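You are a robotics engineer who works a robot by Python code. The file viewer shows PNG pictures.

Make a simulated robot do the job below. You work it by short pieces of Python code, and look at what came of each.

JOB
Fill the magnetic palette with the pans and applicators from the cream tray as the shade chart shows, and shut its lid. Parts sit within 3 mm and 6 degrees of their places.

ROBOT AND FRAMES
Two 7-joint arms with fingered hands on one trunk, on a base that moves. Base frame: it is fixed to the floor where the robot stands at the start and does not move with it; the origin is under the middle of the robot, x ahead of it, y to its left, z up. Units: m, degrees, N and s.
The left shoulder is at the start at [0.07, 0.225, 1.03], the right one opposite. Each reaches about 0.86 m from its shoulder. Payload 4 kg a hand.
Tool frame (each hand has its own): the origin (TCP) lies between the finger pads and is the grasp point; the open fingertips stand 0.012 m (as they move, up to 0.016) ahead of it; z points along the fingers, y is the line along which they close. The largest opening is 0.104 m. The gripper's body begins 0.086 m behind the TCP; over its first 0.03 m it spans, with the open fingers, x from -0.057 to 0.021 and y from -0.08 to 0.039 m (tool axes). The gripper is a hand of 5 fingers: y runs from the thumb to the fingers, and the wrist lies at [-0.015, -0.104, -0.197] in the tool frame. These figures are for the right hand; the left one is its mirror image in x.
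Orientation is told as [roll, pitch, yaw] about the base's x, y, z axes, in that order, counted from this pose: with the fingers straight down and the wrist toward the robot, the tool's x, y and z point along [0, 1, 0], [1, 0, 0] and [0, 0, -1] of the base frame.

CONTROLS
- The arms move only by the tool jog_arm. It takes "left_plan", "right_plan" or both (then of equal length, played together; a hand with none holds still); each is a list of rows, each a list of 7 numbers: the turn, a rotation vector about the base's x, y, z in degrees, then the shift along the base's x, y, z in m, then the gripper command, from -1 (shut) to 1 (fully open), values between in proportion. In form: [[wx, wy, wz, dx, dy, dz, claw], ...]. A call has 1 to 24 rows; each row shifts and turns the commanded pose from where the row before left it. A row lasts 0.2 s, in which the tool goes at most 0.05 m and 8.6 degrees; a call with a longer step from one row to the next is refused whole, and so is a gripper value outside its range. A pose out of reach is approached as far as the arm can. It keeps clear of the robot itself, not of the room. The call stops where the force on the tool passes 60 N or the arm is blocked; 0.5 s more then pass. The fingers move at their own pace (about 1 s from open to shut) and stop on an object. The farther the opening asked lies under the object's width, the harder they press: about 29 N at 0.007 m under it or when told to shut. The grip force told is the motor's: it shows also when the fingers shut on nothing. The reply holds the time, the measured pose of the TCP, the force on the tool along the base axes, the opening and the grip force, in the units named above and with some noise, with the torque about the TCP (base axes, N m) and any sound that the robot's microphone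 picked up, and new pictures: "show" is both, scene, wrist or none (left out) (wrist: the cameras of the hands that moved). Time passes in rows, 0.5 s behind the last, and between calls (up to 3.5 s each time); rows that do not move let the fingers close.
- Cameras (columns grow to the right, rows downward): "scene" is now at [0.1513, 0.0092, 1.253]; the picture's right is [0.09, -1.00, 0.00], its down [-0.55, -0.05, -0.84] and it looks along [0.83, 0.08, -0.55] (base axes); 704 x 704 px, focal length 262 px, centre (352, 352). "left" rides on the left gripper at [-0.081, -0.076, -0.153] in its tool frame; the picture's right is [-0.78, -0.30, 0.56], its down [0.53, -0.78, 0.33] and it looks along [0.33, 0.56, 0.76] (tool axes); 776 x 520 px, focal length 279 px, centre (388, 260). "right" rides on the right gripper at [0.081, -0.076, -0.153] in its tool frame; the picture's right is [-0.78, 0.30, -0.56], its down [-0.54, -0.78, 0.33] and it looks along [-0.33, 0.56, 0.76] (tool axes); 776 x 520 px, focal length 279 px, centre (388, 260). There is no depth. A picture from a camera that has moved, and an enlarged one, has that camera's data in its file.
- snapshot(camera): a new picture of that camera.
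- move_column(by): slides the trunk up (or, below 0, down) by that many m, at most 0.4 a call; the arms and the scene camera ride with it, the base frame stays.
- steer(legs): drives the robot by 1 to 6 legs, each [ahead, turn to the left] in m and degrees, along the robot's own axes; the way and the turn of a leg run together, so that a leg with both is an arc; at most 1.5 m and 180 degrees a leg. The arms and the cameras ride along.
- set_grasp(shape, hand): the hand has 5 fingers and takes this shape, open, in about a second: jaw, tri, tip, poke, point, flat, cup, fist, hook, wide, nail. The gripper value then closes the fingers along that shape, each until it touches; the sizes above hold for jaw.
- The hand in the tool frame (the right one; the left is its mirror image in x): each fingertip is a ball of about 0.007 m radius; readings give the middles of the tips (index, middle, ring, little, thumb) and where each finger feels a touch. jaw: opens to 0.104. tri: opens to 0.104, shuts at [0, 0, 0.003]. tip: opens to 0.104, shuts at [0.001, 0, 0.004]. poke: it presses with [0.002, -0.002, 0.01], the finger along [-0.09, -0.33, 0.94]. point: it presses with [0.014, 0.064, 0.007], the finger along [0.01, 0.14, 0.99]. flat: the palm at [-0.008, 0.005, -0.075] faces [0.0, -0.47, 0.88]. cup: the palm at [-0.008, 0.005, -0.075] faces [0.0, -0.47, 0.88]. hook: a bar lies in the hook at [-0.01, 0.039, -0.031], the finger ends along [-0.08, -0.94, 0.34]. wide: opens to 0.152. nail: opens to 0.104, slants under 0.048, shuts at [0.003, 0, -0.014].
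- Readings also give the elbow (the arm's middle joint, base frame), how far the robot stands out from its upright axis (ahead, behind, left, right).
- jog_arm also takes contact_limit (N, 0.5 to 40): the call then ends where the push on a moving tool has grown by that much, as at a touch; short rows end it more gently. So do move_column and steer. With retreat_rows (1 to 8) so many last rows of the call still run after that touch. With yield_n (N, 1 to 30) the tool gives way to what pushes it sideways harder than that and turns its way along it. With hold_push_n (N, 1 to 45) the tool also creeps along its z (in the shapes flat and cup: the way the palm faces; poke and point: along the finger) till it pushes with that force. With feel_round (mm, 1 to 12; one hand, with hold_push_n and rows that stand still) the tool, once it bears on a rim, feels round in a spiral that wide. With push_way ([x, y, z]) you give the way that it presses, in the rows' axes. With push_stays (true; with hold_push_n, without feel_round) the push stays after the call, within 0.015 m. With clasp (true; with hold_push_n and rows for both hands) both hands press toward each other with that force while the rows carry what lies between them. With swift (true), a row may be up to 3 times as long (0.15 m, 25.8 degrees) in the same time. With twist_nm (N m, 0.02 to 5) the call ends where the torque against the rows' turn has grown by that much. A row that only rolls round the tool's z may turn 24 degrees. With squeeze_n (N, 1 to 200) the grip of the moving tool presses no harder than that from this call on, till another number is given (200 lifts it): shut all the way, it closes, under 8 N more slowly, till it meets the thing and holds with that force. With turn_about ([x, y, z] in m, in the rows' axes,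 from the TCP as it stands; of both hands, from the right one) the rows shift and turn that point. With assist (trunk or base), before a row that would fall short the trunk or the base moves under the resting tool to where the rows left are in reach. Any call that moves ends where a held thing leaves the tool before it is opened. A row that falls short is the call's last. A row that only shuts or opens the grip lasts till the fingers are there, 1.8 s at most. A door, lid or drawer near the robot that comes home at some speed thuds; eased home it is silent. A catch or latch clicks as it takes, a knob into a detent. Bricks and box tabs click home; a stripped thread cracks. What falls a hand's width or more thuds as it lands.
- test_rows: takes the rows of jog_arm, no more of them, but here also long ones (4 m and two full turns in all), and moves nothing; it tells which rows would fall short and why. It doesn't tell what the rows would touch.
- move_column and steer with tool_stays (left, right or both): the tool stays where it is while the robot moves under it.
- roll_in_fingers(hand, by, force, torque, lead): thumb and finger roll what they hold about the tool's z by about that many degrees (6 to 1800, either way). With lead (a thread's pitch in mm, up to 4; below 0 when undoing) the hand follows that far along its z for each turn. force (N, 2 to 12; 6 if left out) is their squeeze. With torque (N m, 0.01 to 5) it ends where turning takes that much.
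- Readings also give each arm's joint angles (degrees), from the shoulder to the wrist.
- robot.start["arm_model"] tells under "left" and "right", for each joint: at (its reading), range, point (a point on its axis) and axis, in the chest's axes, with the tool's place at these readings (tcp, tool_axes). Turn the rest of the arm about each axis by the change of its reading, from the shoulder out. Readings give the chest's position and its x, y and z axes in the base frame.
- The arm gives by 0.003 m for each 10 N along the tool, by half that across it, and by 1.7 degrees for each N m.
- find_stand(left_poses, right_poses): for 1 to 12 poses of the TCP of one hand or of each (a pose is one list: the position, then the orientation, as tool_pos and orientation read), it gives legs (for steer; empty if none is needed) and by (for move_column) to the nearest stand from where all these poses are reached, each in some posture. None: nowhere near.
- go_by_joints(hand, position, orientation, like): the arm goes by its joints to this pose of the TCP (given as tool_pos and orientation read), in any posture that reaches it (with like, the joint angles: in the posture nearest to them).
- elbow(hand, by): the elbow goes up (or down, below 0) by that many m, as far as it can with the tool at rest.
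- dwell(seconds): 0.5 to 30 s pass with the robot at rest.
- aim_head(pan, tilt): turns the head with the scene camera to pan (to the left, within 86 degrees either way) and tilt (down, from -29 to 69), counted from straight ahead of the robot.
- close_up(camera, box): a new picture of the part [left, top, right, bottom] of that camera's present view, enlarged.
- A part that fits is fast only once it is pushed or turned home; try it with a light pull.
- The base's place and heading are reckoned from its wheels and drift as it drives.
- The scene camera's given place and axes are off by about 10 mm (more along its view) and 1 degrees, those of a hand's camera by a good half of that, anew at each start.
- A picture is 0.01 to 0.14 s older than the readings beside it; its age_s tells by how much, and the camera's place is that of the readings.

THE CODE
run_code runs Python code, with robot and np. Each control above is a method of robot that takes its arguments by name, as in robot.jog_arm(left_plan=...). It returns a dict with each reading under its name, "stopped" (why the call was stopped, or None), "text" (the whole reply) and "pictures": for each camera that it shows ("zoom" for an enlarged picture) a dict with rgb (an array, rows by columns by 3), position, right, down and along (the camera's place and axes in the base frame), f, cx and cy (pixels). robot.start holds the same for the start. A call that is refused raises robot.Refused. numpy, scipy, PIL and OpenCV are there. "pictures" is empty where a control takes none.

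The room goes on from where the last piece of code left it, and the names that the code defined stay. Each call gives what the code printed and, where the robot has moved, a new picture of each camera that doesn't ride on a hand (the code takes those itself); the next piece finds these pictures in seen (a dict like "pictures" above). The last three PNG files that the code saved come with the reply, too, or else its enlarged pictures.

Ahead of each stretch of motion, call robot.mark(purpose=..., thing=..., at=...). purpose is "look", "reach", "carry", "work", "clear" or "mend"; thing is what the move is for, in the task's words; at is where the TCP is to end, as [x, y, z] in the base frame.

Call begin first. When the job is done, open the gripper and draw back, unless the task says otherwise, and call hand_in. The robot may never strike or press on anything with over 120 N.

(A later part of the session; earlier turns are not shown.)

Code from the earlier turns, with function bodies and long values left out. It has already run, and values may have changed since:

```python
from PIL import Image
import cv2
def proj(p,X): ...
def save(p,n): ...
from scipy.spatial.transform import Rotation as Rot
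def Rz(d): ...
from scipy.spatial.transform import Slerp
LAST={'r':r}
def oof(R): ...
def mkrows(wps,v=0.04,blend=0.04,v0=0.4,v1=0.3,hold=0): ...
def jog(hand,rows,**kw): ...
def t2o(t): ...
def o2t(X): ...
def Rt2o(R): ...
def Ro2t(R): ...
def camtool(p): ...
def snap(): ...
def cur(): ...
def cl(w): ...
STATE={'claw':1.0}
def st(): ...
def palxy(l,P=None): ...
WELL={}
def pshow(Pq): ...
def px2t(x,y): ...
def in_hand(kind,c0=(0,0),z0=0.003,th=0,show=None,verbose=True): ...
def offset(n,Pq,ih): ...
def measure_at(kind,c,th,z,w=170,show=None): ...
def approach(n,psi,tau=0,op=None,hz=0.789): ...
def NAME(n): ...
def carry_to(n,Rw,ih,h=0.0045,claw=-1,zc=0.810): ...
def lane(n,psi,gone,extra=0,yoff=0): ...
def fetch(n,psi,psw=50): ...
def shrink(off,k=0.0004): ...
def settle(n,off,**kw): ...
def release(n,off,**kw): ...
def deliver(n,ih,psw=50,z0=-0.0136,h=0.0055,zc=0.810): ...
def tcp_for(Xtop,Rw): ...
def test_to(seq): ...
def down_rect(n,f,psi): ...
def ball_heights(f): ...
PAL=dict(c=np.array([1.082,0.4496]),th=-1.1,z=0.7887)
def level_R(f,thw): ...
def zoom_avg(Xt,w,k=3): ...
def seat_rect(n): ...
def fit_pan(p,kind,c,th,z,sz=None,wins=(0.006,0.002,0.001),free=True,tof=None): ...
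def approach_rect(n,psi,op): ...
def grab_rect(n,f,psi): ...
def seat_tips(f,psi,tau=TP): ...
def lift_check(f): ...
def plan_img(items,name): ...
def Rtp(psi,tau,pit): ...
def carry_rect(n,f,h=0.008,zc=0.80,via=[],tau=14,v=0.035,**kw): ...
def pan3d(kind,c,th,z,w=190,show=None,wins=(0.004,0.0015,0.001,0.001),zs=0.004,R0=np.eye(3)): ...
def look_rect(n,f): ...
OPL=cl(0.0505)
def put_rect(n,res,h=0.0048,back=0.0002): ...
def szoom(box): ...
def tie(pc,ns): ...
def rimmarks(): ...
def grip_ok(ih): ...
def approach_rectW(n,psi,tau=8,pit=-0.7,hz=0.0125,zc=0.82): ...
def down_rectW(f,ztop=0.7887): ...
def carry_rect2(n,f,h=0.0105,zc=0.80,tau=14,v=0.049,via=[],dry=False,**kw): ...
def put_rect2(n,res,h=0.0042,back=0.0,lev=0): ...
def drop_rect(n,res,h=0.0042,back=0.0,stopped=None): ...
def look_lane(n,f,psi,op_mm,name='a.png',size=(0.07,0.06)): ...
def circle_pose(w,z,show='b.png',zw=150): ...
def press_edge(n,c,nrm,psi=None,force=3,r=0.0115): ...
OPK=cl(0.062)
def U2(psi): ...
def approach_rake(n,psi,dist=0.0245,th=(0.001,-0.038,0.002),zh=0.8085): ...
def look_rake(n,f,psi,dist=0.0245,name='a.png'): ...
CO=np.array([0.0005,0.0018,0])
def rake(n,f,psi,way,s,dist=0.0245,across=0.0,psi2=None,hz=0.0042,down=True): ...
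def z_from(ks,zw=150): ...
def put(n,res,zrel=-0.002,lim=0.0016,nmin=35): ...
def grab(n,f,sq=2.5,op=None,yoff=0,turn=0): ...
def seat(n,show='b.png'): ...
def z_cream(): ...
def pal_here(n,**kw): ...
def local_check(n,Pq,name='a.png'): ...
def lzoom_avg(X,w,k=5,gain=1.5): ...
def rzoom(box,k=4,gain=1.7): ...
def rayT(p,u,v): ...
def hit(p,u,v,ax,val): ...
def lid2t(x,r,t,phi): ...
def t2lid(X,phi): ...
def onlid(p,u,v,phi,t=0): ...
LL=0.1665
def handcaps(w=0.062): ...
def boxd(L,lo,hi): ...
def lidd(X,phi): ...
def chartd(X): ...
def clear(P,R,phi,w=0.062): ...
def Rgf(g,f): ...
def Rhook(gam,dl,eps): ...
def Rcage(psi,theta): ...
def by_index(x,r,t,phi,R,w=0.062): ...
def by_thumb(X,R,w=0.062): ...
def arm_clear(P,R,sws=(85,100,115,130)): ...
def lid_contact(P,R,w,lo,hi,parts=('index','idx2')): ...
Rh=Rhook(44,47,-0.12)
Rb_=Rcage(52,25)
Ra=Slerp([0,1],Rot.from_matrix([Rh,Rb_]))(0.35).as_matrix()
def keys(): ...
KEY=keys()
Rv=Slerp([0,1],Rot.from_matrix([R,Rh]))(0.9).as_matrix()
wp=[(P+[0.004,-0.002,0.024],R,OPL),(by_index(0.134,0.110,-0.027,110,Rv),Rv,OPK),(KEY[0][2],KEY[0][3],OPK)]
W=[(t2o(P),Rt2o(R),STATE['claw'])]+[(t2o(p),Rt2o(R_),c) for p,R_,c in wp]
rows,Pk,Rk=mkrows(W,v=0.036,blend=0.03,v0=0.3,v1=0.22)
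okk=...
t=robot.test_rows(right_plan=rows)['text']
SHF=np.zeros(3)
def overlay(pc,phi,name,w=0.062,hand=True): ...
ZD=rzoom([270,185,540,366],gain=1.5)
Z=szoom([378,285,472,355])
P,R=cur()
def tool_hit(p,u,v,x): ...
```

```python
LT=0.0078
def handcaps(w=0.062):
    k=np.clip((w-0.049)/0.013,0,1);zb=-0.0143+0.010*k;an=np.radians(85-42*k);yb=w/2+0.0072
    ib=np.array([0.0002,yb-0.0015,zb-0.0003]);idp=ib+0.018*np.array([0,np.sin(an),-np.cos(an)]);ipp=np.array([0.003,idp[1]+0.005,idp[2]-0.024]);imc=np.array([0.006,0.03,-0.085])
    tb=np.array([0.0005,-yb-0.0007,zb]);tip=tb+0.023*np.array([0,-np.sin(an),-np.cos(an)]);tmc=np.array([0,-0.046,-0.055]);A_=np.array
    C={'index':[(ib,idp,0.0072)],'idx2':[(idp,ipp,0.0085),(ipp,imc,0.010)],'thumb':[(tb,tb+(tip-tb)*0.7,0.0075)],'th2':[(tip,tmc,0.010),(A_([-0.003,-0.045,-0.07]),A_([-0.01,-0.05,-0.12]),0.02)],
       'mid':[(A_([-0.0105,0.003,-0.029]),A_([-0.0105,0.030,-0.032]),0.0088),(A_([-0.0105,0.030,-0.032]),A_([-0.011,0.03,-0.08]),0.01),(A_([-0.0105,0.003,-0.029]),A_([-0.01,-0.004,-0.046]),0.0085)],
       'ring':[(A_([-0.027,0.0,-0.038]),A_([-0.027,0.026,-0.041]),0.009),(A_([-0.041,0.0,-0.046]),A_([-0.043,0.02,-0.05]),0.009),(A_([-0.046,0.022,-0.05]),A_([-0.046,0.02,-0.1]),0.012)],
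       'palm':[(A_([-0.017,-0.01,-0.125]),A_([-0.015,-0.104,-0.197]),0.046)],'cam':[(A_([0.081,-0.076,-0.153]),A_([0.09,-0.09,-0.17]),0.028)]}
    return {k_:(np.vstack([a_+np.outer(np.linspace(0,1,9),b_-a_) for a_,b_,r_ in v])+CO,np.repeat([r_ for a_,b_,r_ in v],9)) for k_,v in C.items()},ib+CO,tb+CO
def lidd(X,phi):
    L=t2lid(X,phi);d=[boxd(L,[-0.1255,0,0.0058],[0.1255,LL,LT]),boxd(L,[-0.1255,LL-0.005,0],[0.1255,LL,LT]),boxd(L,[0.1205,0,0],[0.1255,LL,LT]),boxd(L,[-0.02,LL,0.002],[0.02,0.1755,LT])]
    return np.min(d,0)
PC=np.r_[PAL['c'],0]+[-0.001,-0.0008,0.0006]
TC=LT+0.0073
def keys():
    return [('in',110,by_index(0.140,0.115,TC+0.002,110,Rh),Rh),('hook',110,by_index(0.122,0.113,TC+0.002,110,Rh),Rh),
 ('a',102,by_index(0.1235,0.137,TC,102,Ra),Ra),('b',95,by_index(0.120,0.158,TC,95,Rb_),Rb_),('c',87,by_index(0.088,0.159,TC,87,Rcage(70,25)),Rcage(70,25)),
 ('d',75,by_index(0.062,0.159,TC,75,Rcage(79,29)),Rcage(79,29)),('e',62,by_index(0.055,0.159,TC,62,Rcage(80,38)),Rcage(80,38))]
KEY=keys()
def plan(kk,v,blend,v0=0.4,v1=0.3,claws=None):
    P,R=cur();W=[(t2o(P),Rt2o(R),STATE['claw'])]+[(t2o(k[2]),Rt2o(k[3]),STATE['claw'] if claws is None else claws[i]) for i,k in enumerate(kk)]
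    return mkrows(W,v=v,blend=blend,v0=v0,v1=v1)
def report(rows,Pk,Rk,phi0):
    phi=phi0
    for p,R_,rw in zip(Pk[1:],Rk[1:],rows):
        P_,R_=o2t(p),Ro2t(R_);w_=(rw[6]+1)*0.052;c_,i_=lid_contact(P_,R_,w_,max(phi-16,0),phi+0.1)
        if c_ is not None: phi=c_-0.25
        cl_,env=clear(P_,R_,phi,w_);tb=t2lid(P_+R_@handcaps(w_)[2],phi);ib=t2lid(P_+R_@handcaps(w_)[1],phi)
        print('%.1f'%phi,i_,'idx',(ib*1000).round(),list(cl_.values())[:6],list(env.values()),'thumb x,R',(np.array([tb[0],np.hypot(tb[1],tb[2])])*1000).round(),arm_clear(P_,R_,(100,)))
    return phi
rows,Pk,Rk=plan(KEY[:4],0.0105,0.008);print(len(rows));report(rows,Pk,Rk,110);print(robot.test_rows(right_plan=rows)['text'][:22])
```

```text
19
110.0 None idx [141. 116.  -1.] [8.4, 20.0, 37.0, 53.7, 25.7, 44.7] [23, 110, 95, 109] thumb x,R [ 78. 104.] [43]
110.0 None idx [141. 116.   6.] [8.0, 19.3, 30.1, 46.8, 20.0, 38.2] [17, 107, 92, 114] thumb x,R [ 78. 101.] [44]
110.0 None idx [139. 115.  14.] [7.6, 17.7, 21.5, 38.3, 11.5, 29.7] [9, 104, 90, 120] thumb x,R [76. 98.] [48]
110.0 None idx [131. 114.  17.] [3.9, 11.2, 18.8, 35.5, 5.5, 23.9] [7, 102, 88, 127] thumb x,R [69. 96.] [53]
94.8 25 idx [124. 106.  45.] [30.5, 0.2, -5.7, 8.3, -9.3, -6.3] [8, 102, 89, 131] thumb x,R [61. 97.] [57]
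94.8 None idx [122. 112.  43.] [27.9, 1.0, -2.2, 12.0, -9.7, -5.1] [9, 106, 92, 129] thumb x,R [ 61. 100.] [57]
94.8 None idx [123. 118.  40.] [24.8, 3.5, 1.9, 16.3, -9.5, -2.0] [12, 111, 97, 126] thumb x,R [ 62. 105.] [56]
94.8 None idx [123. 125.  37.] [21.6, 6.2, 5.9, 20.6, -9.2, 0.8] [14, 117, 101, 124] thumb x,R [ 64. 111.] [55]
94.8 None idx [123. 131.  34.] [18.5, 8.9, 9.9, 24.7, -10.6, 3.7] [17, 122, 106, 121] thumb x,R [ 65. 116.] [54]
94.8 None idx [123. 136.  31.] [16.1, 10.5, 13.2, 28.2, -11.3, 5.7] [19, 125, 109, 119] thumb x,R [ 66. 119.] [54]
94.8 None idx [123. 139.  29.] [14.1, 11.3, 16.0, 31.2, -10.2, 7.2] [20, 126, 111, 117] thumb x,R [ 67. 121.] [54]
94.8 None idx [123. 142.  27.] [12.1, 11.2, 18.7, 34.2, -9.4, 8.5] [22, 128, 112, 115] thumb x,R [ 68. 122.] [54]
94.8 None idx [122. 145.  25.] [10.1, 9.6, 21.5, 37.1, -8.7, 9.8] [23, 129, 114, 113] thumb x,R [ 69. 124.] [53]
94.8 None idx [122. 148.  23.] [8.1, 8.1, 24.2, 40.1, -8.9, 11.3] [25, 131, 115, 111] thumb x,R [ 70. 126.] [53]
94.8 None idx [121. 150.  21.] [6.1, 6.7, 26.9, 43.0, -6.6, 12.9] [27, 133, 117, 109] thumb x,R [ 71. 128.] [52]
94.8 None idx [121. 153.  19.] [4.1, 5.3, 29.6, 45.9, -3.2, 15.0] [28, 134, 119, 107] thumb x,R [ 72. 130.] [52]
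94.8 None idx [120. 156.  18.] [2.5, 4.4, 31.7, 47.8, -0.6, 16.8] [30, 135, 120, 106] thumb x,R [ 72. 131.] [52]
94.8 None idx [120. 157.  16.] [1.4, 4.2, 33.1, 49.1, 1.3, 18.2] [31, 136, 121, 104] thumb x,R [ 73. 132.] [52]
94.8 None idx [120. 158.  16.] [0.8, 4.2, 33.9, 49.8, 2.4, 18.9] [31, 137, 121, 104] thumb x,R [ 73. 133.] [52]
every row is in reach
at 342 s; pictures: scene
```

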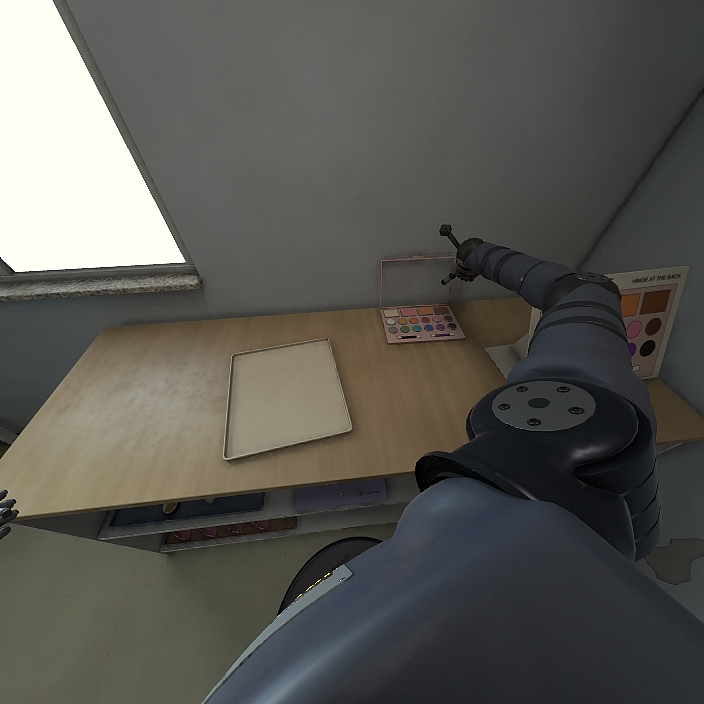

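```python
def pushed(P,R,w,phi,parts=('index','idx2')):
    C,_,_=handcaps(w);X=np.vstack([C[k][0] for k in parts]);r_=np.concatenate([C[k][1] for k in parts]);Xw=P+X@R.T;i_=None
    for _ in range(80):
        d=lidd(Xw,phi)-r_
        if d.min()>=0 or phi<=0: break
        i_=int(d.argmin());phi-=0.2
    return phi,i_
def report(rows,Pk,Rk,phi,parts=('index','idx2'),arm=True):
    for p,R_,rw in zip(Pk[1:],Rk[1:],rows):
        P_,R_=o2t(p),Ro2t(R_);w_=(rw[6]+1)*0.052;phi,i_=pushed(P_,R_,w_,phi,parts)
        cl_,env=clear(P_,R_,phi,w_);tb=t2lid(P_+R_@handcaps(w_)[2],phi);ib=t2lid(P_+R_@handcaps(w_)[1],phi)
        print('%.1f'%phi,i_,'idx',(ib*1000).round(),list(cl_.values())[:6],list(env.values()),'thumb x,R',(np.array([tb[0],np.hypot(tb[1],tb[2])])*1000).round(),arm_clear(P_,R_,(100,)) if arm else '')
    return phi
Rb_=Rcage(50,30);Ra=Slerp([0,1],Rot.from_matrix([Rh,Rb_]))(0.45).as_matrix()
KEY=[('in',110,by_index(0.140,0.115,TC+0.002,110,Rh),Rh),('hook',110,by_index(0.123,0.113,TC+0.002,110,Rh),Rh),
 ('a',102,by_index(0.124,0.137,TC,102,Ra),Ra),('b',95,by_index(0.121,0.158,TC,95,Rb_),Rb_),('c',87,by_index(0.090,0.159,TC,87,Rcage(68,31)),Rcage(68,31)),
 ('d',75,by_index(0.062,0.159,TC,75,Rcage(79,34)),Rcage(79,34)),('e',62,by_index(0.055,0.159,TC,62,Rcage(80,42)),Rcage(80,42))]
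rows,Pk,Rk=plan(KEY[:4],0.0105,0.008);print(len(rows));report(rows,Pk,Rk,110);print(robot.test_rows(right_plan=rows)['text'][:22])
W=[(t2o(k[2]),Rt2o(k[3]),OPK) for k in KEY[3:]];r2,P2,R2=mkrows(W,v=0.022,blend=0.02);print(len(r2));report(r2,P2,R2,95)
```

```text
18
110.0 None idx [141. 116.  -1.] [8.4, 19.9, 36.9, 53.6, 25.5, 44.5] [23, 110, 95, 109] thumb x,R [ 78. 104.] [43]
110.0 None idx [141. 116.   6.] [7.9, 19.2, 29.6, 46.4, 19.6, 37.8] [17, 107, 92, 114] thumb x,R [ 78. 101.] [44]
110.0 None idx [138. 115.  15.] [7.5, 17.3, 21.0, 37.8, 10.9, 29.0] [9, 103, 90, 121] thumb x,R [76. 98.] [49]
110.0 None idx [130. 114.  17.] [3.2, 10.0, 18.8, 35.5, 4.6, 23.3] [7, 101, 88, 127] thumb x,R [68. 96.] [54]
110.0 None idx [124. 115.  16.] [0.1, 3.4, 20.3, 37.1, 2.6, 22.0] [8, 102, 88, 130] thumb x,R [62. 97.] [57]
108.2 2 idx [123. 119.  16.] [0.1, 2.8, 21.0, 37.7, 2.1, 21.6] [10, 105, 91, 128] thumb x,R [ 62. 100.] [56]
106.4 2 idx [124. 123.  16.] [0.3, 2.9, 21.8, 38.4, 1.8, 21.4] [12, 109, 94, 125] thumb x,R [ 63. 103.] [55]
104.8 2 idx [124. 127.  16.] [0.3, 2.8, 22.7, 39.3, 1.7, 21.4] [14, 113, 98, 122] thumb x,R [ 64. 107.] [54]
103.4 2 idx [124. 132.  15.] [0.1, 2.5, 23.9, 40.4, 1.8, 21.6] [16, 116, 101, 119] thumb x,R [ 65. 110.] [53]
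102.0 2 idx [124. 136.  15.] [0.1, 2.3, 24.8, 41.3, 1.6, 21.4] [18, 120, 104, 116] thumb x,R [ 66. 114.] [53]
100.8 2 idx [124. 140.  15.] [0.1, 1.6, 25.6, 42.2, 1.4, 21.2] [20, 122, 107, 114] thumb x,R [ 67. 116.] [53]
99.6 2 idx [123. 143.  15.] [0.2, 0.8, 26.3, 43.0, 0.9, 20.7] [22, 124, 108, 111] thumb x,R [ 68. 118.] [52]
98.6 3 idx [123. 146.  15.] [0.0, 0.1, 27.3, 44.0, 1.0, 20.6] [25, 126, 110, 109] thumb x,R [ 69. 120.] [52]
97.4 3 idx [122. 149.  16.] [0.4, 0.3, 27.9, 44.6, 0.4, 19.9] [27, 128, 112, 106] thumb x,R [ 70. 123.] [52]
96.4 3 idx [122. 153.  16.] [0.5, 0.8, 28.7, 45.5, 0.3, 19.6] [29, 130, 114, 104] thumb x,R [ 71. 125.] [52]
95.8 4 idx [121. 155.  15.] [0.1, 1.2, 29.6, 46.6, 1.3, 19.9] [31, 131, 116, 102] thumb x,R [ 71. 127.] [52]
95.2 0 idx [121. 157.  15.] [0.3, 2.3, 29.9, 46.8, 1.9, 19.8] [32, 132, 117, 101] thumb x,R [ 72. 128.] [52]
95.0 0 idx [121. 158.  15.] [0.1, 2.7, 30.3, 47.3, 2.6, 20.2] [33, 133, 117, 100] thumb x,R [ 72. 129.] [52]
every row is in reach

13
94.4 0 idx [119. 158.  15.] [0.1, 2.6, 31.6, 48.7, 2.6, 19.4] [34, 133, 117, 98] thumb x,R [ 71. 129.] [52]
93.2 0 idx [115. 158.  16.] [0.5, 3.4, 33.4, 50.7, 2.3, 17.9] [37, 132, 117, 94] thumb x,R [ 70. 129.] [51]
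91.8 0 idx [109. 158.  15.] [0.2, 3.9, 36.6, 54.3, 2.7, 17.2] [41, 131, 116, 89] thumb x,R [ 68. 130.] [50]
90.2 0 idx [103. 158.  15.] [0.3, 4.8, 39.4, 57.3, 2.8, 16.5] [44, 131, 115, 84] thumb x,R [ 65. 131.] [49]
88.6 0 idx [ 96. 159.  15.] [0.4, 5.6, 42.0, 59.9, 3.1, 16.0] [48, 130, 114, 79] thumb x,R [ 63. 132.] [49]
86.6 0 idx [ 90. 159.  15.] [0.2, 6.1, 44.9, 62.0, 3.4, 15.6] [54, 129, 113, 75] thumb x,R [ 61. 134.] [48]
83.4 0 idx [ 82. 158.  15.] [0.4, 6.7, 47.4, 63.4, 3.4, 15.0] [62, 127, 112, 72] thumb x,R [ 57. 137.] [50]
79.8 0 idx [ 73. 158.  15.] [0.2, 7.2, 50.2, 64.9, 4.0, 14.9] [72, 125, 109, 70] thumb x,R [ 53. 140.] [53]
75.8 0 idx [ 65. 158.  15.] [0.5, 8.2, 52.4, 65.6, 4.7, 14.8] [83, 122, 106, 68] thumb x,R [ 49. 144.] [55]
71.0 0 idx [ 60. 158.  15.] [0.1, 8.3, 53.9, 66.1, 5.2, 15.1] [97, 116, 101, 69] thumb x,R [ 46. 147.] [60]
66.6 0 idx [ 58. 158.  15.] [0.4, 8.8, 53.4, 65.8, 5.6, 15.3] [109, 110, 95, 71] thumb x,R [ 44. 149.] [64]
63.6 0 idx [ 56. 159.  15.] [0.3, 9.2, 53.2, 65.9, 6.4, 16.0] [118, 106, 90, 71] thumb x,R [ 42. 151.] [67]
62.0 0 idx [ 55. 159.  15.] [0.1, 9.3, 53.2, 66.1, 7.0, 16.6] [123, 103, 88, 72] thumb x,R [ 42. 152.] [69]
at 342 s; pictures: scene
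```

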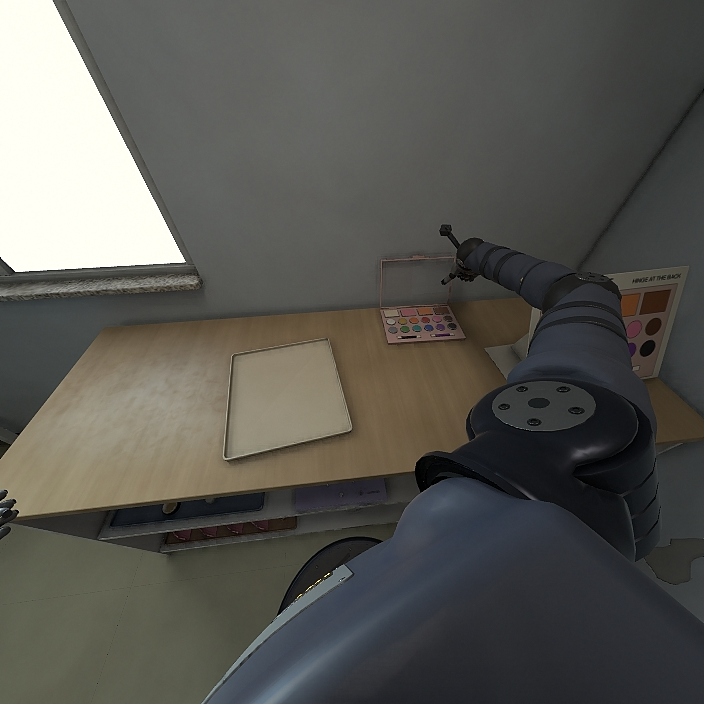

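```python
def score(x,r_,phi,R_):
    t_=TC
    for _ in range(6):
        P_=by_index(x,r_,t_,phi,R_);C,_a,_b=handcaps();d=(lidd(P_+C['index'][0]@R_.T,phi)-0.0072).min();t_-=d
    cl_,env=clear(P_,R_,phi);W=P_+R_@[-0.015,-0.104,-0.197];E=np.array([1.19,0.09,1.13]);X=W+np.outer(np.linspace(0,1,10),E-W);ch=(chartd(X).min()-0.052)*1000
    return cl_,env,ch,t_,P_
for x,r_,phi in [(0.124,0.113,110),(0.124,0.137,102),(0.122,0.158,95)]:
    out=[]
    for psi in range(20,66,5):
        for th in range(10,50,5):
            for yaw in (0,8,16,24):
                R_=Rz(yaw)@Rcage(psi,th);cl_,env,ch,t_,P_=score(x,r_,phi,R_)
                out.append((round(min(cl_['mid'],cl_['idx2']*1.5+1,cl_['thumb']/2,env['wall'],ch/4.5),1),psi,th,yaw,cl_['mid'],cl_['idx2'],cl_['thumb'],env['wall'],round(ch),round(t_*1000,1)))
    print(phi);[print('  ',o) for o in sorted(out,reverse=True)[:5]]
```

```text
110
   (4.7, 20, 45, 24, 4.7, 3.5, 18.5, 11, 23, np.float64(16.1))
   (4.6, 25, 35, 24, 4.6, 2.5, 24.7, 8, 21, np.float64(15.7))
   (4.6, 20, 40, 24, 4.6, 3.3, 20.5, 10, 25, np.float64(15.9))
   (np.float64(4.3), 25, 40, 24, 4.9, 2.7, 22.2, 9, 19, np.float64(15.9))
   (4.3, 20, 35, 24, 4.3, 3.0, 22.5, 9, 27, np.float64(15.7))
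102
   (4.8, 20, 45, 24, 4.8, 3.9, 23.1, 21, 25, np.float64(15.7))
   (4.7, 25, 40, 24, 4.7, 3.2, 27.4, 19, 22, np.float64(15.4))
   (np.float64(4.4), 25, 45, 24, 5.1, 3.4, 25.1, 20, 20, np.float64(15.6))
   (4.3, 20, 40, 24, 4.3, 3.7, 25.0, 20, 28, np.float64(15.5))
   (np.float64(4.2), 30, 35, 24, 4.4, 2.7, 32.1, 18, 19, np.float64(15.2))
95
   (np.float64(7.2), 60, 10, 24, 7.2, 8.9, 50.8, 22, 32, np.float64(15.0))
   (6.9, 65, 10, 16, 6.9, 8.7, 50.8, 22, 35, np.float64(15.0))
   (6.9, 55, 10, 24, 6.9, 8.7, 51.1, 22, 37, np.float64(15.0))
   (6.6, 60, 10, 16, 6.6, 8.5, 51.1, 22, 40, np.float64(15.0))
   (6.6, 50, 10, 24, 6.6, 8.5, 51.6, 22, 42, np.float64(15.0))
at 342 s; pictures: none, as the robot has not moved
```

```python
import re
src_h=None
def handcaps(w=0.062):
    k=np.clip((w-0.049)/0.013,0,1.6);zb=-0.0143+0.010*min(k,1)+0.007*max(k-1,0);an=np.radians(85-42*min(k,1)-30*max(k-1,0));yb=w/2+0.0072
    ib=np.array([0.0002,yb-0.0015,zb-0.0003]);idp=ib+0.018*np.array([0,np.sin(an),-np.cos(an)]);ipp=np.array([0.003,idp[1]+0.005,idp[2]-0.024]);imc=np.array([0.006,0.03,-0.085])
    tb=np.array([0.0005,-yb-0.0007,zb]);tip=tb+0.023*np.array([0,-np.sin(an),-np.cos(an)]);tmc=np.array([0,-0.046,-0.055]);A_=np.array
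    C={'index':[(ib,idp,0.0072)],'idx2':[(idp,ipp,0.0085),(ipp,imc,0.010)],'thumb':[(tb,tb+(tip-tb)*0.7,0.0075)],'th2':[(tip,tmc,0.010),(A_([-0.003,-0.045,-0.07]),A_([-0.01,-0.05,-0.12]),0.02)],
       'mid':[(A_([-0.0105,0.003,-0.029]),A_([-0.0105,0.030,-0.032]),0.0088),(A_([-0.0105,0.030,-0.032]),A_([-0.011,0.03,-0.08]),0.01),(A_([-0.0105,0.003,-0.029]),A_([-0.01,-0.004,-0.046]),0.0085)],
       'ring':[(A_([-0.027,0.0,-0.038]),A_([-0.027,0.026,-0.041]),0.009),(A_([-0.041,0.0,-0.046]),A_([-0.043,0.02,-0.05]),0.009),(A_([-0.046,0.022,-0.05]),A_([-0.046,0.02,-0.1]),0.012)],
       'palm':[(A_([-0.017,-0.01,-0.125]),A_([-0.015,-0.104,-0.197]),0.046)],'cam':[(A_([0.081,-0.076,-0.153]),A_([0.09,-0.09,-0.17]),0.028)]}
    return {k_:(np.vstack([a_+np.outer(np.linspace(0,1,9),b_-a_) for a_,b_,r_ in v])+CO,np.repeat([r_ for a_,b_,r_ in v],9)) for k_,v in C.items()},ib+CO,tb+CO
def score(x,r_,phi,R_,w):
    t_=TC
    for _ in range(6):
        P_=by_index(x,r_,t_,phi,R_,w);C,_a,_b=handcaps(w);d=(lidd(P_+C['index'][0]@R_.T,phi)-0.0072).min();t_-=d
    cl_,env=clear(P_,R_,phi,w);W=P_+R_@[-0.015,-0.104,-0.197];E=np.array([1.19,0.09,1.13]);X=W+np.outer(np.linspace(0,1,10),E-W);ch=(chartd(X).min()-0.052)*1000
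    return cl_,env,ch,t_,P_
for w_ in (0.062,0.068,0.072):
  for x,r_,phi,Rs in [(0.124,0.113,110,[Rh,Rz(8)@Rh,Rz(14)@Rh]),(0.124,0.137,102,[Rh,Rz(8)@Rh,Rz(14)@Rh]),(0.122,0.158,95,[Rz(14)@Rh,Rcage(60,20),Rcage(65,22)])]:
    for R_ in Rs:
        cl_,env,ch,t_,P_=score(x,r_,phi,R_,w_);print(w_,phi,oof(R_).round(),'mid',cl_['mid'],'idx2',cl_['idx2'],'thumb',cl_['thumb'],'wall',env['wall'],'chart',round(ch),'t',round(t_*1000,1))
```

```text
0.062 110 [25. -4. 33.] mid 2.8 idx2 3.6 thumb 20.4 wall 8 chart 45 t 15.5
0.062 110 [25. -4. 41.] mid 3.5 idx2 3.9 thumb 28.5 wall 7 chart 33 t 15.1
0.062 110 [25. -4. 47.] mid 4.1 idx2 4.1 thumb 33.9 wall 6 chart 22 t 15.0
0.062 102 [25. -4. 33.] mid 1.4 idx2 4.3 thumb 23.1 wall 18 chart 54 t 15.1
0.062 102 [25. -4. 41.] mid 2.1 idx2 4.8 thumb 31.4 wall 17 chart 42 t 15.0
0.062 102 [25. -4. 47.] mid 2.8 idx2 5.3 thumb 36.8 wall 15 chart 31 t 15.0
0.062 95 [25. -4. 47.] mid 3.6 idx2 5.9 thumb 35.2 wall 30 chart 44 t 15.0
0.062 95 [ 10. -17.  57.] mid 3.6 idx2 5.5 thumb 42.4 wall 29 chart 49 t 15.0
0.062 95 [ 10. -20.  62.] mid 3.5 idx2 5.5 thumb 44.1 wall 29 chart 41 t 15.0
0.068 110 [25. -4. 33.] mid 4.3 idx2 0.7 thumb 21.7 wall 10 chart 46 t 17.2
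0.068 110 [25. -4. 41.] mid 5.2 idx2 1.0 thumb 30.8 wall 9 chart 34 t 16.5
0.068 110 [25. -4. 47.] mid 5.9 idx2 1.2 thumb 36.9 wall 8 chart 23 t 16.1
0.068 102 [25. -4. 33.] mid 3.3 idx2 1.1 thumb 25.2 wall 20 chart 56 t 16.2
0.068 102 [25. -4. 41.] mid 4.0 idx2 1.6 thumb 34.5 wall 19 chart 43 t 15.7
0.068 102 [25. -4. 47.] mid 4.7 idx2 1.9 thumb 40.7 wall 19 chart 33 t 15.4
0.068 95 [25. -4. 47.] mid 6.8 idx2 3.2 thumb 39.6 wall 33 chart 45 t 15.0
0.068 95 [ 10. -17.  57.] mid 7.0 idx2 3.2 thumb 47.1 wall 33 chart 51 t 15.0
0.068 95 [ 10. -20.  62.] mid 6.8 idx2 3.1 thumb 48.9 wall 33 chart 42 t 15.0
0.072 110 [25. -4. 33.] mid 5.0 idx2 -0.1 thumb 22.8 wall 9 chart 47 t 18.1
0.072 110 [25. -4. 41.] mid 5.9 idx2 0.2 thumb 32.5 wall 9 chart 35 t 17.2
0.072 110 [25. -4. 47.] mid 6.6 idx2 0.4 thumb 38.9 wall 9 chart 23 t 16.7
0.072 102 [25. -4. 33.] mid 4.1 idx2 0.2 thumb 26.7 wall 19 chart 57 t 16.9
0.072 102 [25. -4. 41.] mid 4.8 idx2 0.7 thumb 36.6 wall 20 chart 44 t 16.2
0.072 102 [25. -4. 47.] mid 5.5 idx2 1.0 thumb 43.1 wall 19 chart 34 t 15.8
0.072 95 [25. -4. 47.] mid 7.8 idx2 2.6 thumb 42.1 wall 34 chart 46 t 15.5
0.072 95 [ 10. -17.  57.] mid 8.1 idx2 2.8 thumb 49.8 wall 33 chart 52 t 15.5
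0.072 95 [ 10. -20.  62.] mid 7.7 idx2 2.8 thumb 51.6 wall 34 chart 43 t 15.6
at 342 s; pictures: none, as the robot has not moved
```

```python
WL=0.068;OPD=cl(WL);Rh2=Rz(5)@Rh
kk=[('in',110,by_index(0.141,0.115,0.0175,110,Rh2,WL),Rh2),('hook',110,by_index(0.125,0.114,0.0185,110,Rh2,WL),Rh2)]
P,R=cur();W=[(t2o(P),Rt2o(R),OPD)]+[(t2o(k[2]),Rt2o(k[3]),OPD) for k in kk]
rows,Pk,Rk=mkrows(W,v=0.009,blend=0.008,v0=0.5,v1=0.4);report(rows,Pk,Rk,110)
t=robot.test_rows(right_plan=rows)['text']
if t.startswith('every'):
    r=jog('right',rows,contact_limit=2);STATE['claw']=OPD;st();print(r['right_fingertips'])
    P,R=cur();print('index in lid frame',t2lid(P+R@(np.array(r['right_fingertips'][0])+[0.0005,0,-0.001]),110)*1000)
    ZD=rzoom([270,185,540,366],gain=1.5);overlay(ZD,110,'a.png',WL)
```

```text
110.0 None idx [143. 115.   1.] [10.2, 19.6, 38.6, 55.3, 27.1, 46.2] [25, 108, 93, 106] thumb x,R [ 76. 102.] [41]
110.0 None idx [143. 115.   4.] [9.8, 18.8, 36.1, 52.9, 24.2, 43.1] [21, 107, 91, 106] thumb x,R [ 76. 101.] [40]
110.0 None idx [142. 115.   9.] [9.3, 18.2, 32.7, 49.6, 20.5, 38.9] [16, 105, 90, 106] thumb x,R [77. 99.] [39]
110.0 None idx [141. 115.  14.] [9.7, 17.5, 29.3, 46.4, 16.7, 34.9] [12, 103, 88, 107] thumb x,R [77. 97.] [38]
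110.0 None idx [138. 115.  17.] [8.3, 14.4, 27.1, 44.3, 12.5, 30.7] [9, 102, 87, 108] thumb x,R [75. 96.] [38]
110.0 None idx [133. 114.  18.] [5.3, 9.6, 26.2, 43.4, 8.3, 27.3] [8, 101, 87, 112] thumb x,R [69. 95.] [41]
110.0 None idx [128. 114.  18.] [3.3, 5.3, 25.9, 43.1, 5.1, 24.6] [7, 101, 86, 115] thumb x,R [65. 95.] [44]
110.0 None idx [125. 114.  19.] [2.0, 2.6, 25.7, 42.9, 3.5, 23.0] [7, 101, 86, 117] thumb x,R [62. 95.] [46]
P [1.1771 0.5692 0.8859] o [25.35 -4.21 38.01] F [0.0, -0.1, 0.8] w 0.0671 g 0.0 tips [-0.0001, 0.0415, 0.0009] [-0.0013, -0.0415, -0.0003] q [ 54.  74. -62.  49.  53. -40.  85.] t 343.9
[[-0.0001, 0.0415, 0.0009], [-0.0091, -0.0042, -0.0471], [-0.0253, -0.0078, -0.0553], [-0.0364, -0.008, -0.0622], [-0.0013, -0.0415, -0.0003]]
index in lid frame [125.7029 111.5663  21.1513]
at 344 s; pictures: scene, a.png
```

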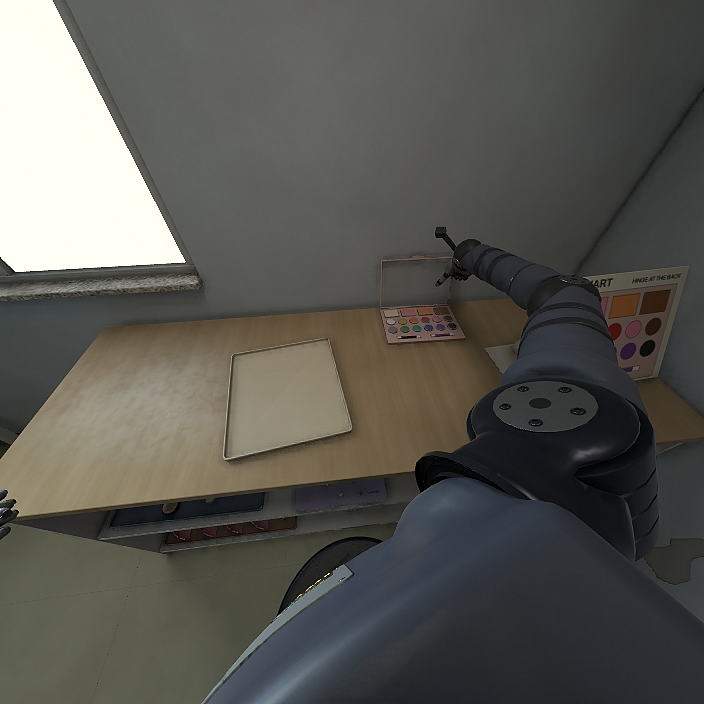

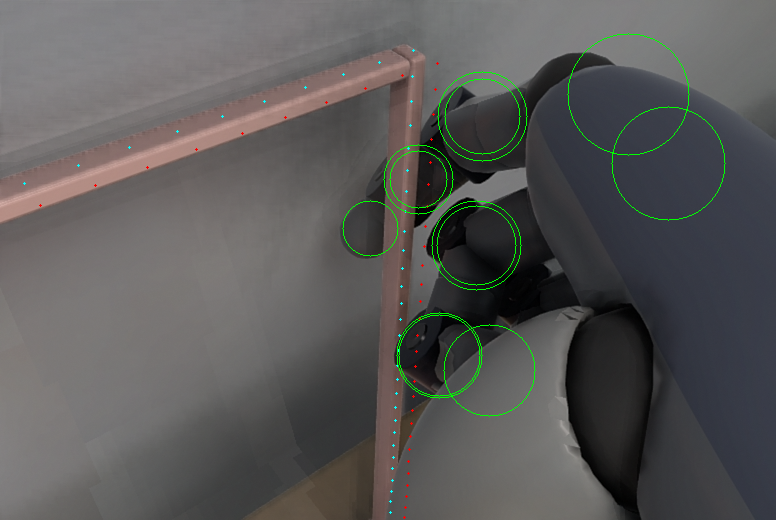

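```python
REF={'pink':np.array([-0.0001,0.0,0.0002]),'brown':np.array([0.0001,0.0,-0.0002])}
def reframe(ks=('pink','brown'),zw=130):
    global PC
    ds=[]
    for k in ks:
        c2,n2=circle_pose(palxy(WELL[k][1]),0.7925,show=None,zw=zw);d=c2-np.r_[palxy(WELL[k][1]),0.7924]-REF.get(k,0);print(k,(d*1000).round(1))
        if n2[2]>np.cos(np.radians(1.5)) and np.linalg.norm(d)<0.007: ds.append(d)
    if ds: PC=np.r_[PAL['c'],0]+np.mean(ds,0)
    return ds
reframe()
P,R=cur();print('index in lid frame',t2lid(P+R@(np.array(LAST['r']['right_fingertips'][0])+[0.0005,0,-0.001]),110)*1000,clear(P,R,110,WL))
ZD=rzoom([270,185,540,366],gain=1.5);overlay(ZD,110,'a.png',WL)
```

```text
c [1.1482 0.4628 0.7463] tilt [ 17.3 -36.7] high side dir [0.9  0.43] 41 0.105
pink [  6.   -5.6 -46.3]
c [1.1796 0.4678 0.7909] tilt [-0.3  0.2] high side dir [-0.57 -0.82] 90 0.023
brown [-2.8  0.1 -1.3]
index in lid frame [127.5448 113.0692  19.6671] ({'index': 3.7, 'idx2': 5.1, 'thumb': 25.2, 'th2': 42.3, 'mid': 4.3, 'ring': 23.8, 'palm': 53.9, 'cam': 99.2}, {'wall': 6, 'table': 99, 'pal': 86, 'chart': 118})
at 344 s; pictures: a.png
```

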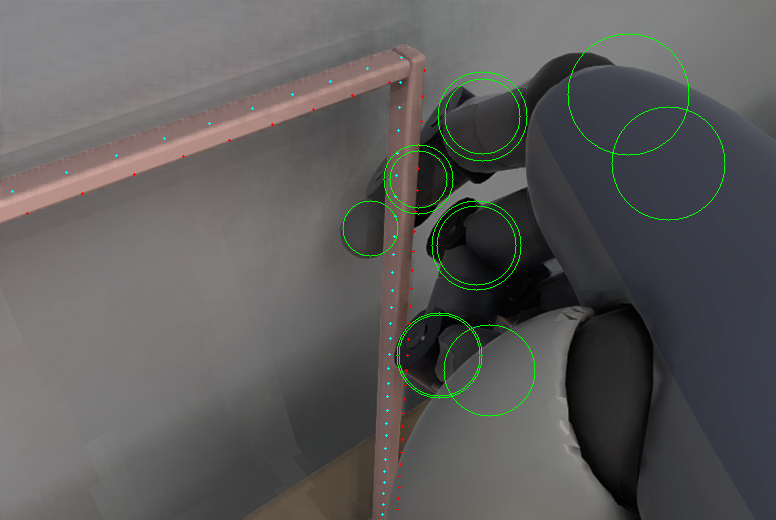

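```python
PC[2]=-0.0003;LL=0.167
def touch_key(nm,x,r_,phi,R_,w):
    cl_,env,ch,t_,P_=score(x,r_,phi,R_,w);return (nm,phi,P_,R_)
Rb_=Rcage(58,22);Ra=Slerp([0,1],Rot.from_matrix([Rh2,Rb_]))(0.35).as_matrix()
kk=[touch_key('h',0.1245,0.118,109,Rh2,WL),touch_key('a',0.124,0.138,102,Ra,WL),touch_key('b',0.120,0.158,95,Rb_,WL)]
rows,Pk,Rk=plan(kk,0.0125,0.01,v0=0.35,v1=0.35);print(len(rows));report(rows,Pk,Rk,110)
t=robot.test_rows(right_plan=rows)['text'];print(t[:22])
```

```text
14
110.0 None idx [126. 116.  17.] [0.7, 2.6, 27.7, 44.8, 5.7, 25.1] [8, 102, 88, 117] thumb x,R [63. 97.] [47]
108.0 3 idx [124. 120.  17.] [0.4, 1.4, 28.6, 45.4, 4.6, 24.1] [10, 107, 93, 116] thumb x,R [ 62. 102.] [47]
106.2 3 idx [124. 125.  16.] [0.1, 0.9, 30.5, 46.9, 4.5, 24.1] [12, 112, 97, 114] thumb x,R [ 63. 106.] [47]
104.4 3 idx [124. 130.  16.] [0.1, 0.6, 32.0, 48.2, 4.0, 23.8] [14, 116, 101, 112] thumb x,R [ 64. 111.] [47]
102.6 4 idx [124. 135.  16.] [0.4, 0.5, 33.3, 49.2, 3.1, 23.0] [17, 121, 106, 110] thumb x,R [ 66. 116.] [47]
101.2 10 idx [124. 139.  17.] [0.5, 0.1, 34.6, 50.3, 2.4, 22.3] [19, 124, 109, 109] thumb x,R [ 67. 119.] [47]
99.6 12 idx [123. 142.  18.] [1.8, 0.1, 34.9, 50.3, 0.6, 20.4] [21, 125, 111, 107] thumb x,R [ 68. 121.] [47]
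98.4 11 idx [123. 145.  18.] [2.2, 0.1, 35.9, 51.2, -0.4, 19.4] [23, 127, 112, 105] thumb x,R [ 70. 123.] [47]
97.4 11 idx [122. 147.  18.] [2.3, 0.3, 37.3, 52.4, -0.9, 18.7] [25, 129, 114, 103] thumb x,R [ 71. 126.] [47]
96.6 10 idx [122. 150.  18.] [1.9, 0.4, 39.0, 53.9, -0.2, 18.8] [27, 130, 116, 101] thumb x,R [ 73. 128.] [47]
96.0 9 idx [121. 153.  17.] [1.1, 0.3, 41.0, 55.2, 1.8, 19.8] [29, 132, 117, 100] thumb x,R [ 74. 130.] [48]
95.6 5 idx [121. 155.  16.] [0.4, 0.8, 42.7, 56.4, 3.9, 21.0] [30, 134, 119, 98] thumb x,R [ 75. 132.] [48]
95.2 5 idx [120. 157.  16.] [0.3, 1.8, 43.7, 56.9, 5.3, 21.8] [31, 135, 120, 97] thumb x,R [ 76. 134.] [48]
95.0 4 idx [120. 158.  15.] [0.0, 2.4, 44.4, 57.4, 6.3, 22.4] [32, 135, 120, 97] thumb x,R [ 77. 135.] [48]
every row is in reach
at 344 s; pictures: scene
```

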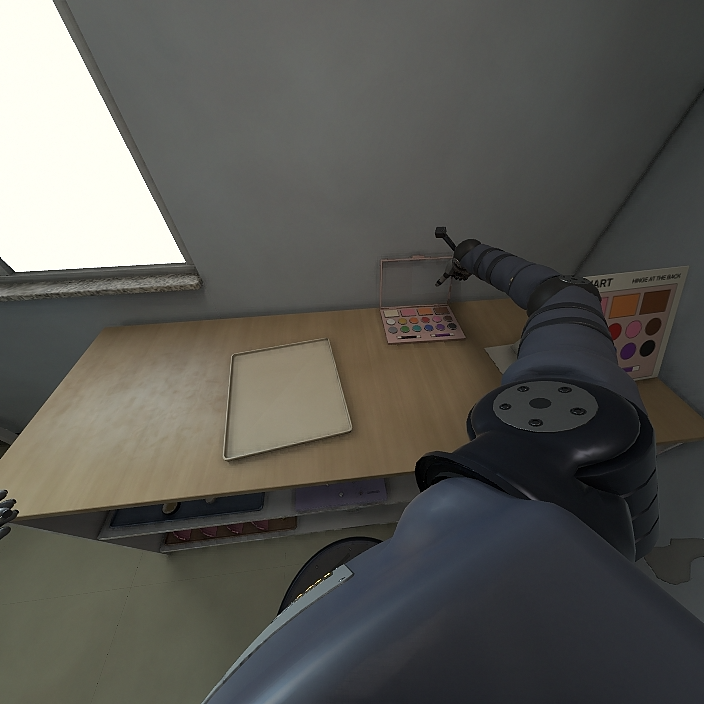

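```python
SL=Slerp([0,1],Rot.from_matrix([Rh2,Rb_]))
kk=[touch_key('h',0.1245,0.118,109,Rh2,WL),touch_key('a',0.1245,0.138,103,SL(0.08).as_matrix(),WL),touch_key('a2',0.1235,0.156,97.5,SL(0.4).as_matrix(),WL),touch_key('b',0.116,0.160,95,Rb_,WL)]
rows,Pk,Rk=plan(kk,0.0135,0.01,v0=0.35,v1=0.35);print(len(rows));report(rows,Pk,Rk,110,arm=False)
phi=110;m=99
for p,R_ in zip(Pk[1:],Rk[1:]):
    phi,_i=pushed(o2t(p),Ro2t(R_),WL,phi);m=min(m,clear(o2t(p),Ro2t(R_),phi,WL)[0]['mid'])
t=robot.test_rows(right_plan=rows)['text'];print(t[:22],m)
if t.startswith('every') and m>2.5:
    robot.mark(purpose='work',thing='palette lid',at=t2o(kk[-1][2]).tolist())
    r=jog('right',rows,contact_limit=5);st()
    ds=reframe(('pink','brown'));ZD=rzoom([200,130,560,371],gain=1.5);overlay(ZD,95,'a.png',WL)
    pl=robot.snapshot(camera='left')['pictures']['left'];save(lzoom_avg([1.10,0.53,0.88],180),'b.png')
```

```text
15
110.0 None idx [126. 116.  16.] [0.7, 2.6, 27.7, 44.8, 5.7, 25.2] [8, 102, 88, 117] thumb x,R [63. 97.] 
107.6 3 idx [125. 122.  16.] [0.1, 1.4, 29.0, 45.7, 4.9, 24.4] [10, 110, 95, 116] thumb x,R [ 61. 105.] 
104.6 3 idx [125. 132.  16.] [0.0, 1.4, 30.8, 46.8, 4.4, 24.2] [14, 121, 107, 115] thumb x,R [ 62. 116.] 
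102.2 3 idx [124. 140.  16.] [0.3, 1.4, 32.0, 47.6, 3.6, 23.5] [17, 129, 115, 113] thumb x,R [ 63. 124.] 
100.6 3 idx [124. 145.  16.] [0.1, 0.9, 33.8, 48.3, 3.2, 23.2] [20, 134, 119, 112] thumb x,R [ 64. 129.] 
99.0 3 idx [124. 150.  16.] [0.2, 0.7, 35.2, 47.7, 2.6, 22.5] [23, 138, 123, 110] thumb x,R [ 65. 134.] 
97.6 4 idx [123. 155.  16.] [0.5, 1.2, 36.5, 47.5, 3.5, 22.2] [26, 142, 127, 109] thumb x,R [ 67. 138.] 
97.0 4 idx [123. 157.  16.] [0.3, 1.5, 37.8, 48.6, 4.6, 22.4] [27, 142, 127, 107] thumb x,R [ 68. 139.] 
96.6 5 idx [122. 157.  16.] [0.2, 1.6, 38.9, 50.0, 4.9, 22.1] [28, 141, 126, 106] thumb x,R [ 68. 138.] 
96.2 5 idx [120. 158.  16.] [0.5, 2.0, 40.0, 51.3, 5.4, 21.9] [29, 140, 126, 105] thumb x,R [ 69. 138.] 
96.0 4 idx [119. 158.  15.] [0.0, 2.3, 41.5, 53.2, 6.3, 22.3] [29, 139, 125, 104] thumb x,R [ 70. 137.] 
95.6 4 idx [118. 159.  15.] [0.1, 3.0, 42.5, 54.5, 6.8, 22.2] [30, 138, 124, 103] thumb x,R [ 71. 137.] 
95.2 3 idx [117. 159.  16.] [0.5, 3.6, 43.2, 55.2, 7.1, 22.0] [31, 138, 123, 102] thumb x,R [ 72. 137.] 
95.0 3 idx [116. 160.  16.] [0.4, 4.0, 43.8, 56.0, 7.4, 22.1] [32, 137, 123, 101] thumb x,R [ 72. 137.] 
95.0 None idx [116. 160.  15.] [0.0, 4.0, 44.5, 56.8, 7.9, 22.4] [32, 137, 122, 100] thumb x,R [ 73. 136.] 
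every row is in reach
 2.6
P [1.1759 0.5346 0.9337] o [ 11.93 -18.84  55.07] F [0.9, -0.1, 0.5] w 0.0671 g 0.1 tips [-0.0001, 0.0415, 0.0009] [-0.0013, -0.0415, -0.0003] q [ 51.  86. -64.  71.  37. -42.  86.] t 348.0
    right_touch: [[-0.0021, 0.0415, -0.011], -, -, -, -]
c [1.1414 0.4703 0.7909] tilt [-0.4 -0.6] high side dir [ 0.86 -0.5 ] 79 0.034
pink [-0.9  1.8 -1.7]
c [1.1817 0.47   0.7908] tilt [ 0.  -0.3] high side dir [1.   0.04] 90 0.023
brown [-0.8  2.3 -1.4]
at 348 s; pictures: scene, a.png, b.png
```

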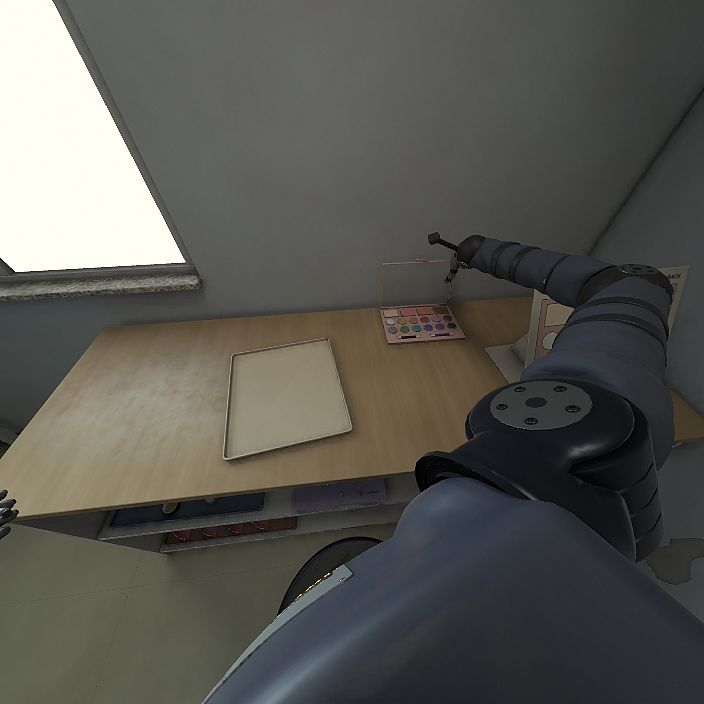

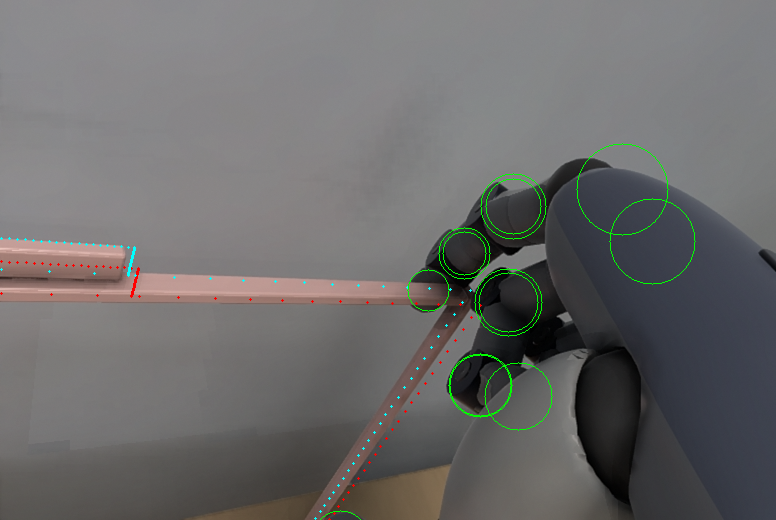

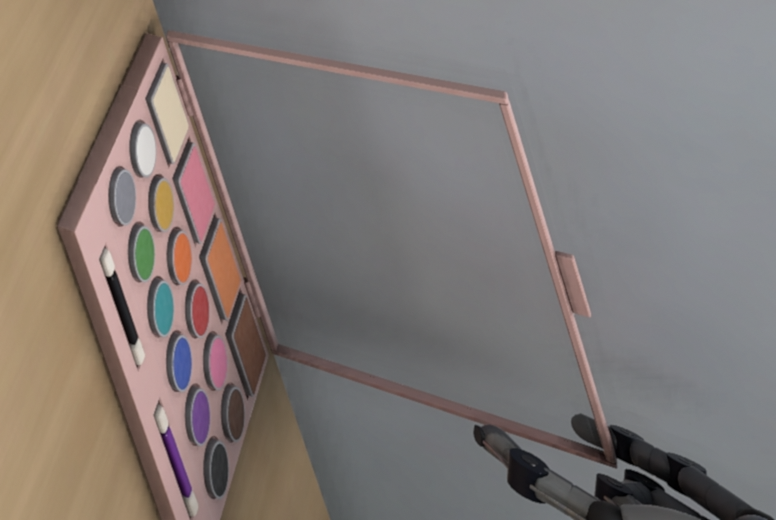

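```python
PC[2]=-0.0006
def on_thumb(P,R,w,phi):
    C,_,_=handcaps(w);X=np.vstack([C[k][0] for k in ('thumb','th2')]);r_=np.concatenate([C[k][1] for k in ('thumb','th2')]);Xw=P+X@R.T
    while phi>0:
        d=lidd(Xw,phi)-r_
        if d.min()<0: return round(phi,1),int(d.argmin())
        phi-=0.25
    return 0,None
kk=[touch_key('c',0.092,0.160,88,Rcage(71,23),WL),touch_key('d',0.064,0.160,76,Rcage(80,30),WL),touch_key('e',0.057,0.160,62,Rcage(80,43),WL)]
rows,Pk,Rk=plan(kk,0.019,0.03,v0=0.35,v1=0.3);print(len(rows));report(rows,Pk,Rk,95)
phi=95
for p,R_ in zip(Pk[1:],Rk[1:]):
    phi,_i=pushed(o2t(p),Ro2t(R_),WL,phi);ph2,i2=on_thumb(o2t(p),Ro2t(R_),WL,phi);print('(%.0f,%s,%s,mid %s)'%(phi,ph2,i2,min(clear(o2t(p),Ro2t(R_),a_,WL)[0]['mid'] for a_ in np.linspace(ph2,phi,8))),end=' ')
print(robot.test_rows(right_plan=rows)['text'][:22])
```

```text
14
93.6 3 idx [112. 160.  15.] [0.3, 4.0, 45.8, 57.8, 7.6, 21.6] [34, 136, 122, 97] thumb x,R [ 71. 137.] [51]
92.6 0 idx [109. 160.  15.] [0.2, 4.3, 47.7, 59.5, 7.8, 21.2] [36, 136, 122, 93] thumb x,R [ 70. 138.] [49]
91.0 0 idx [103. 160.  15.] [0.4, 4.9, 50.2, 61.5, 7.9, 20.7] [40, 136, 121, 88] thumb x,R [ 68. 140.] [47]
89.4 0 idx [ 97. 160.  15.] [0.2, 5.2, 52.8, 63.6, 8.2, 20.5] [45, 135, 121, 82] thumb x,R [ 66. 142.] [46]
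87.2 0 idx [ 91. 159.  15.] [0.4, 5.4, 55.1, 65.1, 7.9, 19.7] [51, 134, 120, 77] thumb x,R [ 64. 144.] [45]
84.4 0 idx [ 84. 159.  15.] [0.3, 5.7, 56.6, 66.3, 8.2, 19.7] [59, 131, 117, 71] thumb x,R [ 60. 145.] [45]
81.2 0 idx [ 76. 159.  15.] [0.1, 5.8, 58.3, 67.5, 8.5, 19.7] [68, 128, 114, 67] thumb x,R [ 56. 147.] [48]
77.8 0 idx [ 69. 159.  15.] [0.2, 6.2, 59.1, 68.2, 8.7, 19.4] [78, 125, 110, 65] thumb x,R [ 53. 149.] [50]
74.4 0 idx [ 64. 159.  15.] [0.2, 6.3, 59.4, 68.5, 8.8, 19.3] [88, 120, 106, 64] thumb x,R [ 50. 150.] [54]
71.0 0 idx [ 62. 159.  15.] [0.1, 6.2, 59.5, 68.7, 8.9, 19.5] [98, 114, 100, 66] thumb x,R [ 47. 150.] [59]
67.4 0 idx [ 60. 159.  15.] [0.4, 6.6, 59.1, 68.3, 8.8, 19.3] [107, 108, 94, 68] thumb x,R [ 45. 151.] [62]
64.8 0 idx [ 58. 159.  15.] [0.3, 6.7, 59.2, 68.4, 9.2, 19.7] [114, 103, 89, 69] thumb x,R [ 44. 151.] [65]
63.0 0 idx [ 58. 160.  15.] [0.1, 6.9, 59.1, 68.5, 9.7, 20.2] [119, 100, 86, 70] thumb x,R [ 43. 152.] [67]
62.0 0 idx [ 57. 160.  15.] [0.0, 7.0, 59.1, 68.6, 10.0, 20.5] [122, 98, 84, 70] thumb x,R [ 43. 152.] [68]
(94,73.8,0,mid -4.9) (93,72.1,0,mid -4.3) (91,69.7,0,mid -3.4) (89,67.4,0,mid -2.4) (87,64.4,0,mid -1.5) (84,61.1,0,mid -0.7) (81,57.7,0,mid 0.3) (78,54.5,6,mid 1.2) (74,51.1,5,mid 1.7) (71,47.7,5,mid 1.9) (67,44.4,5,mid 2.0) (65,41.8,4,mid 2.5) (63,40.2,4,mid 3.0) (62,39.2,4,mid 3.4) every row is in reach
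at 348 s; pictures: scene
```

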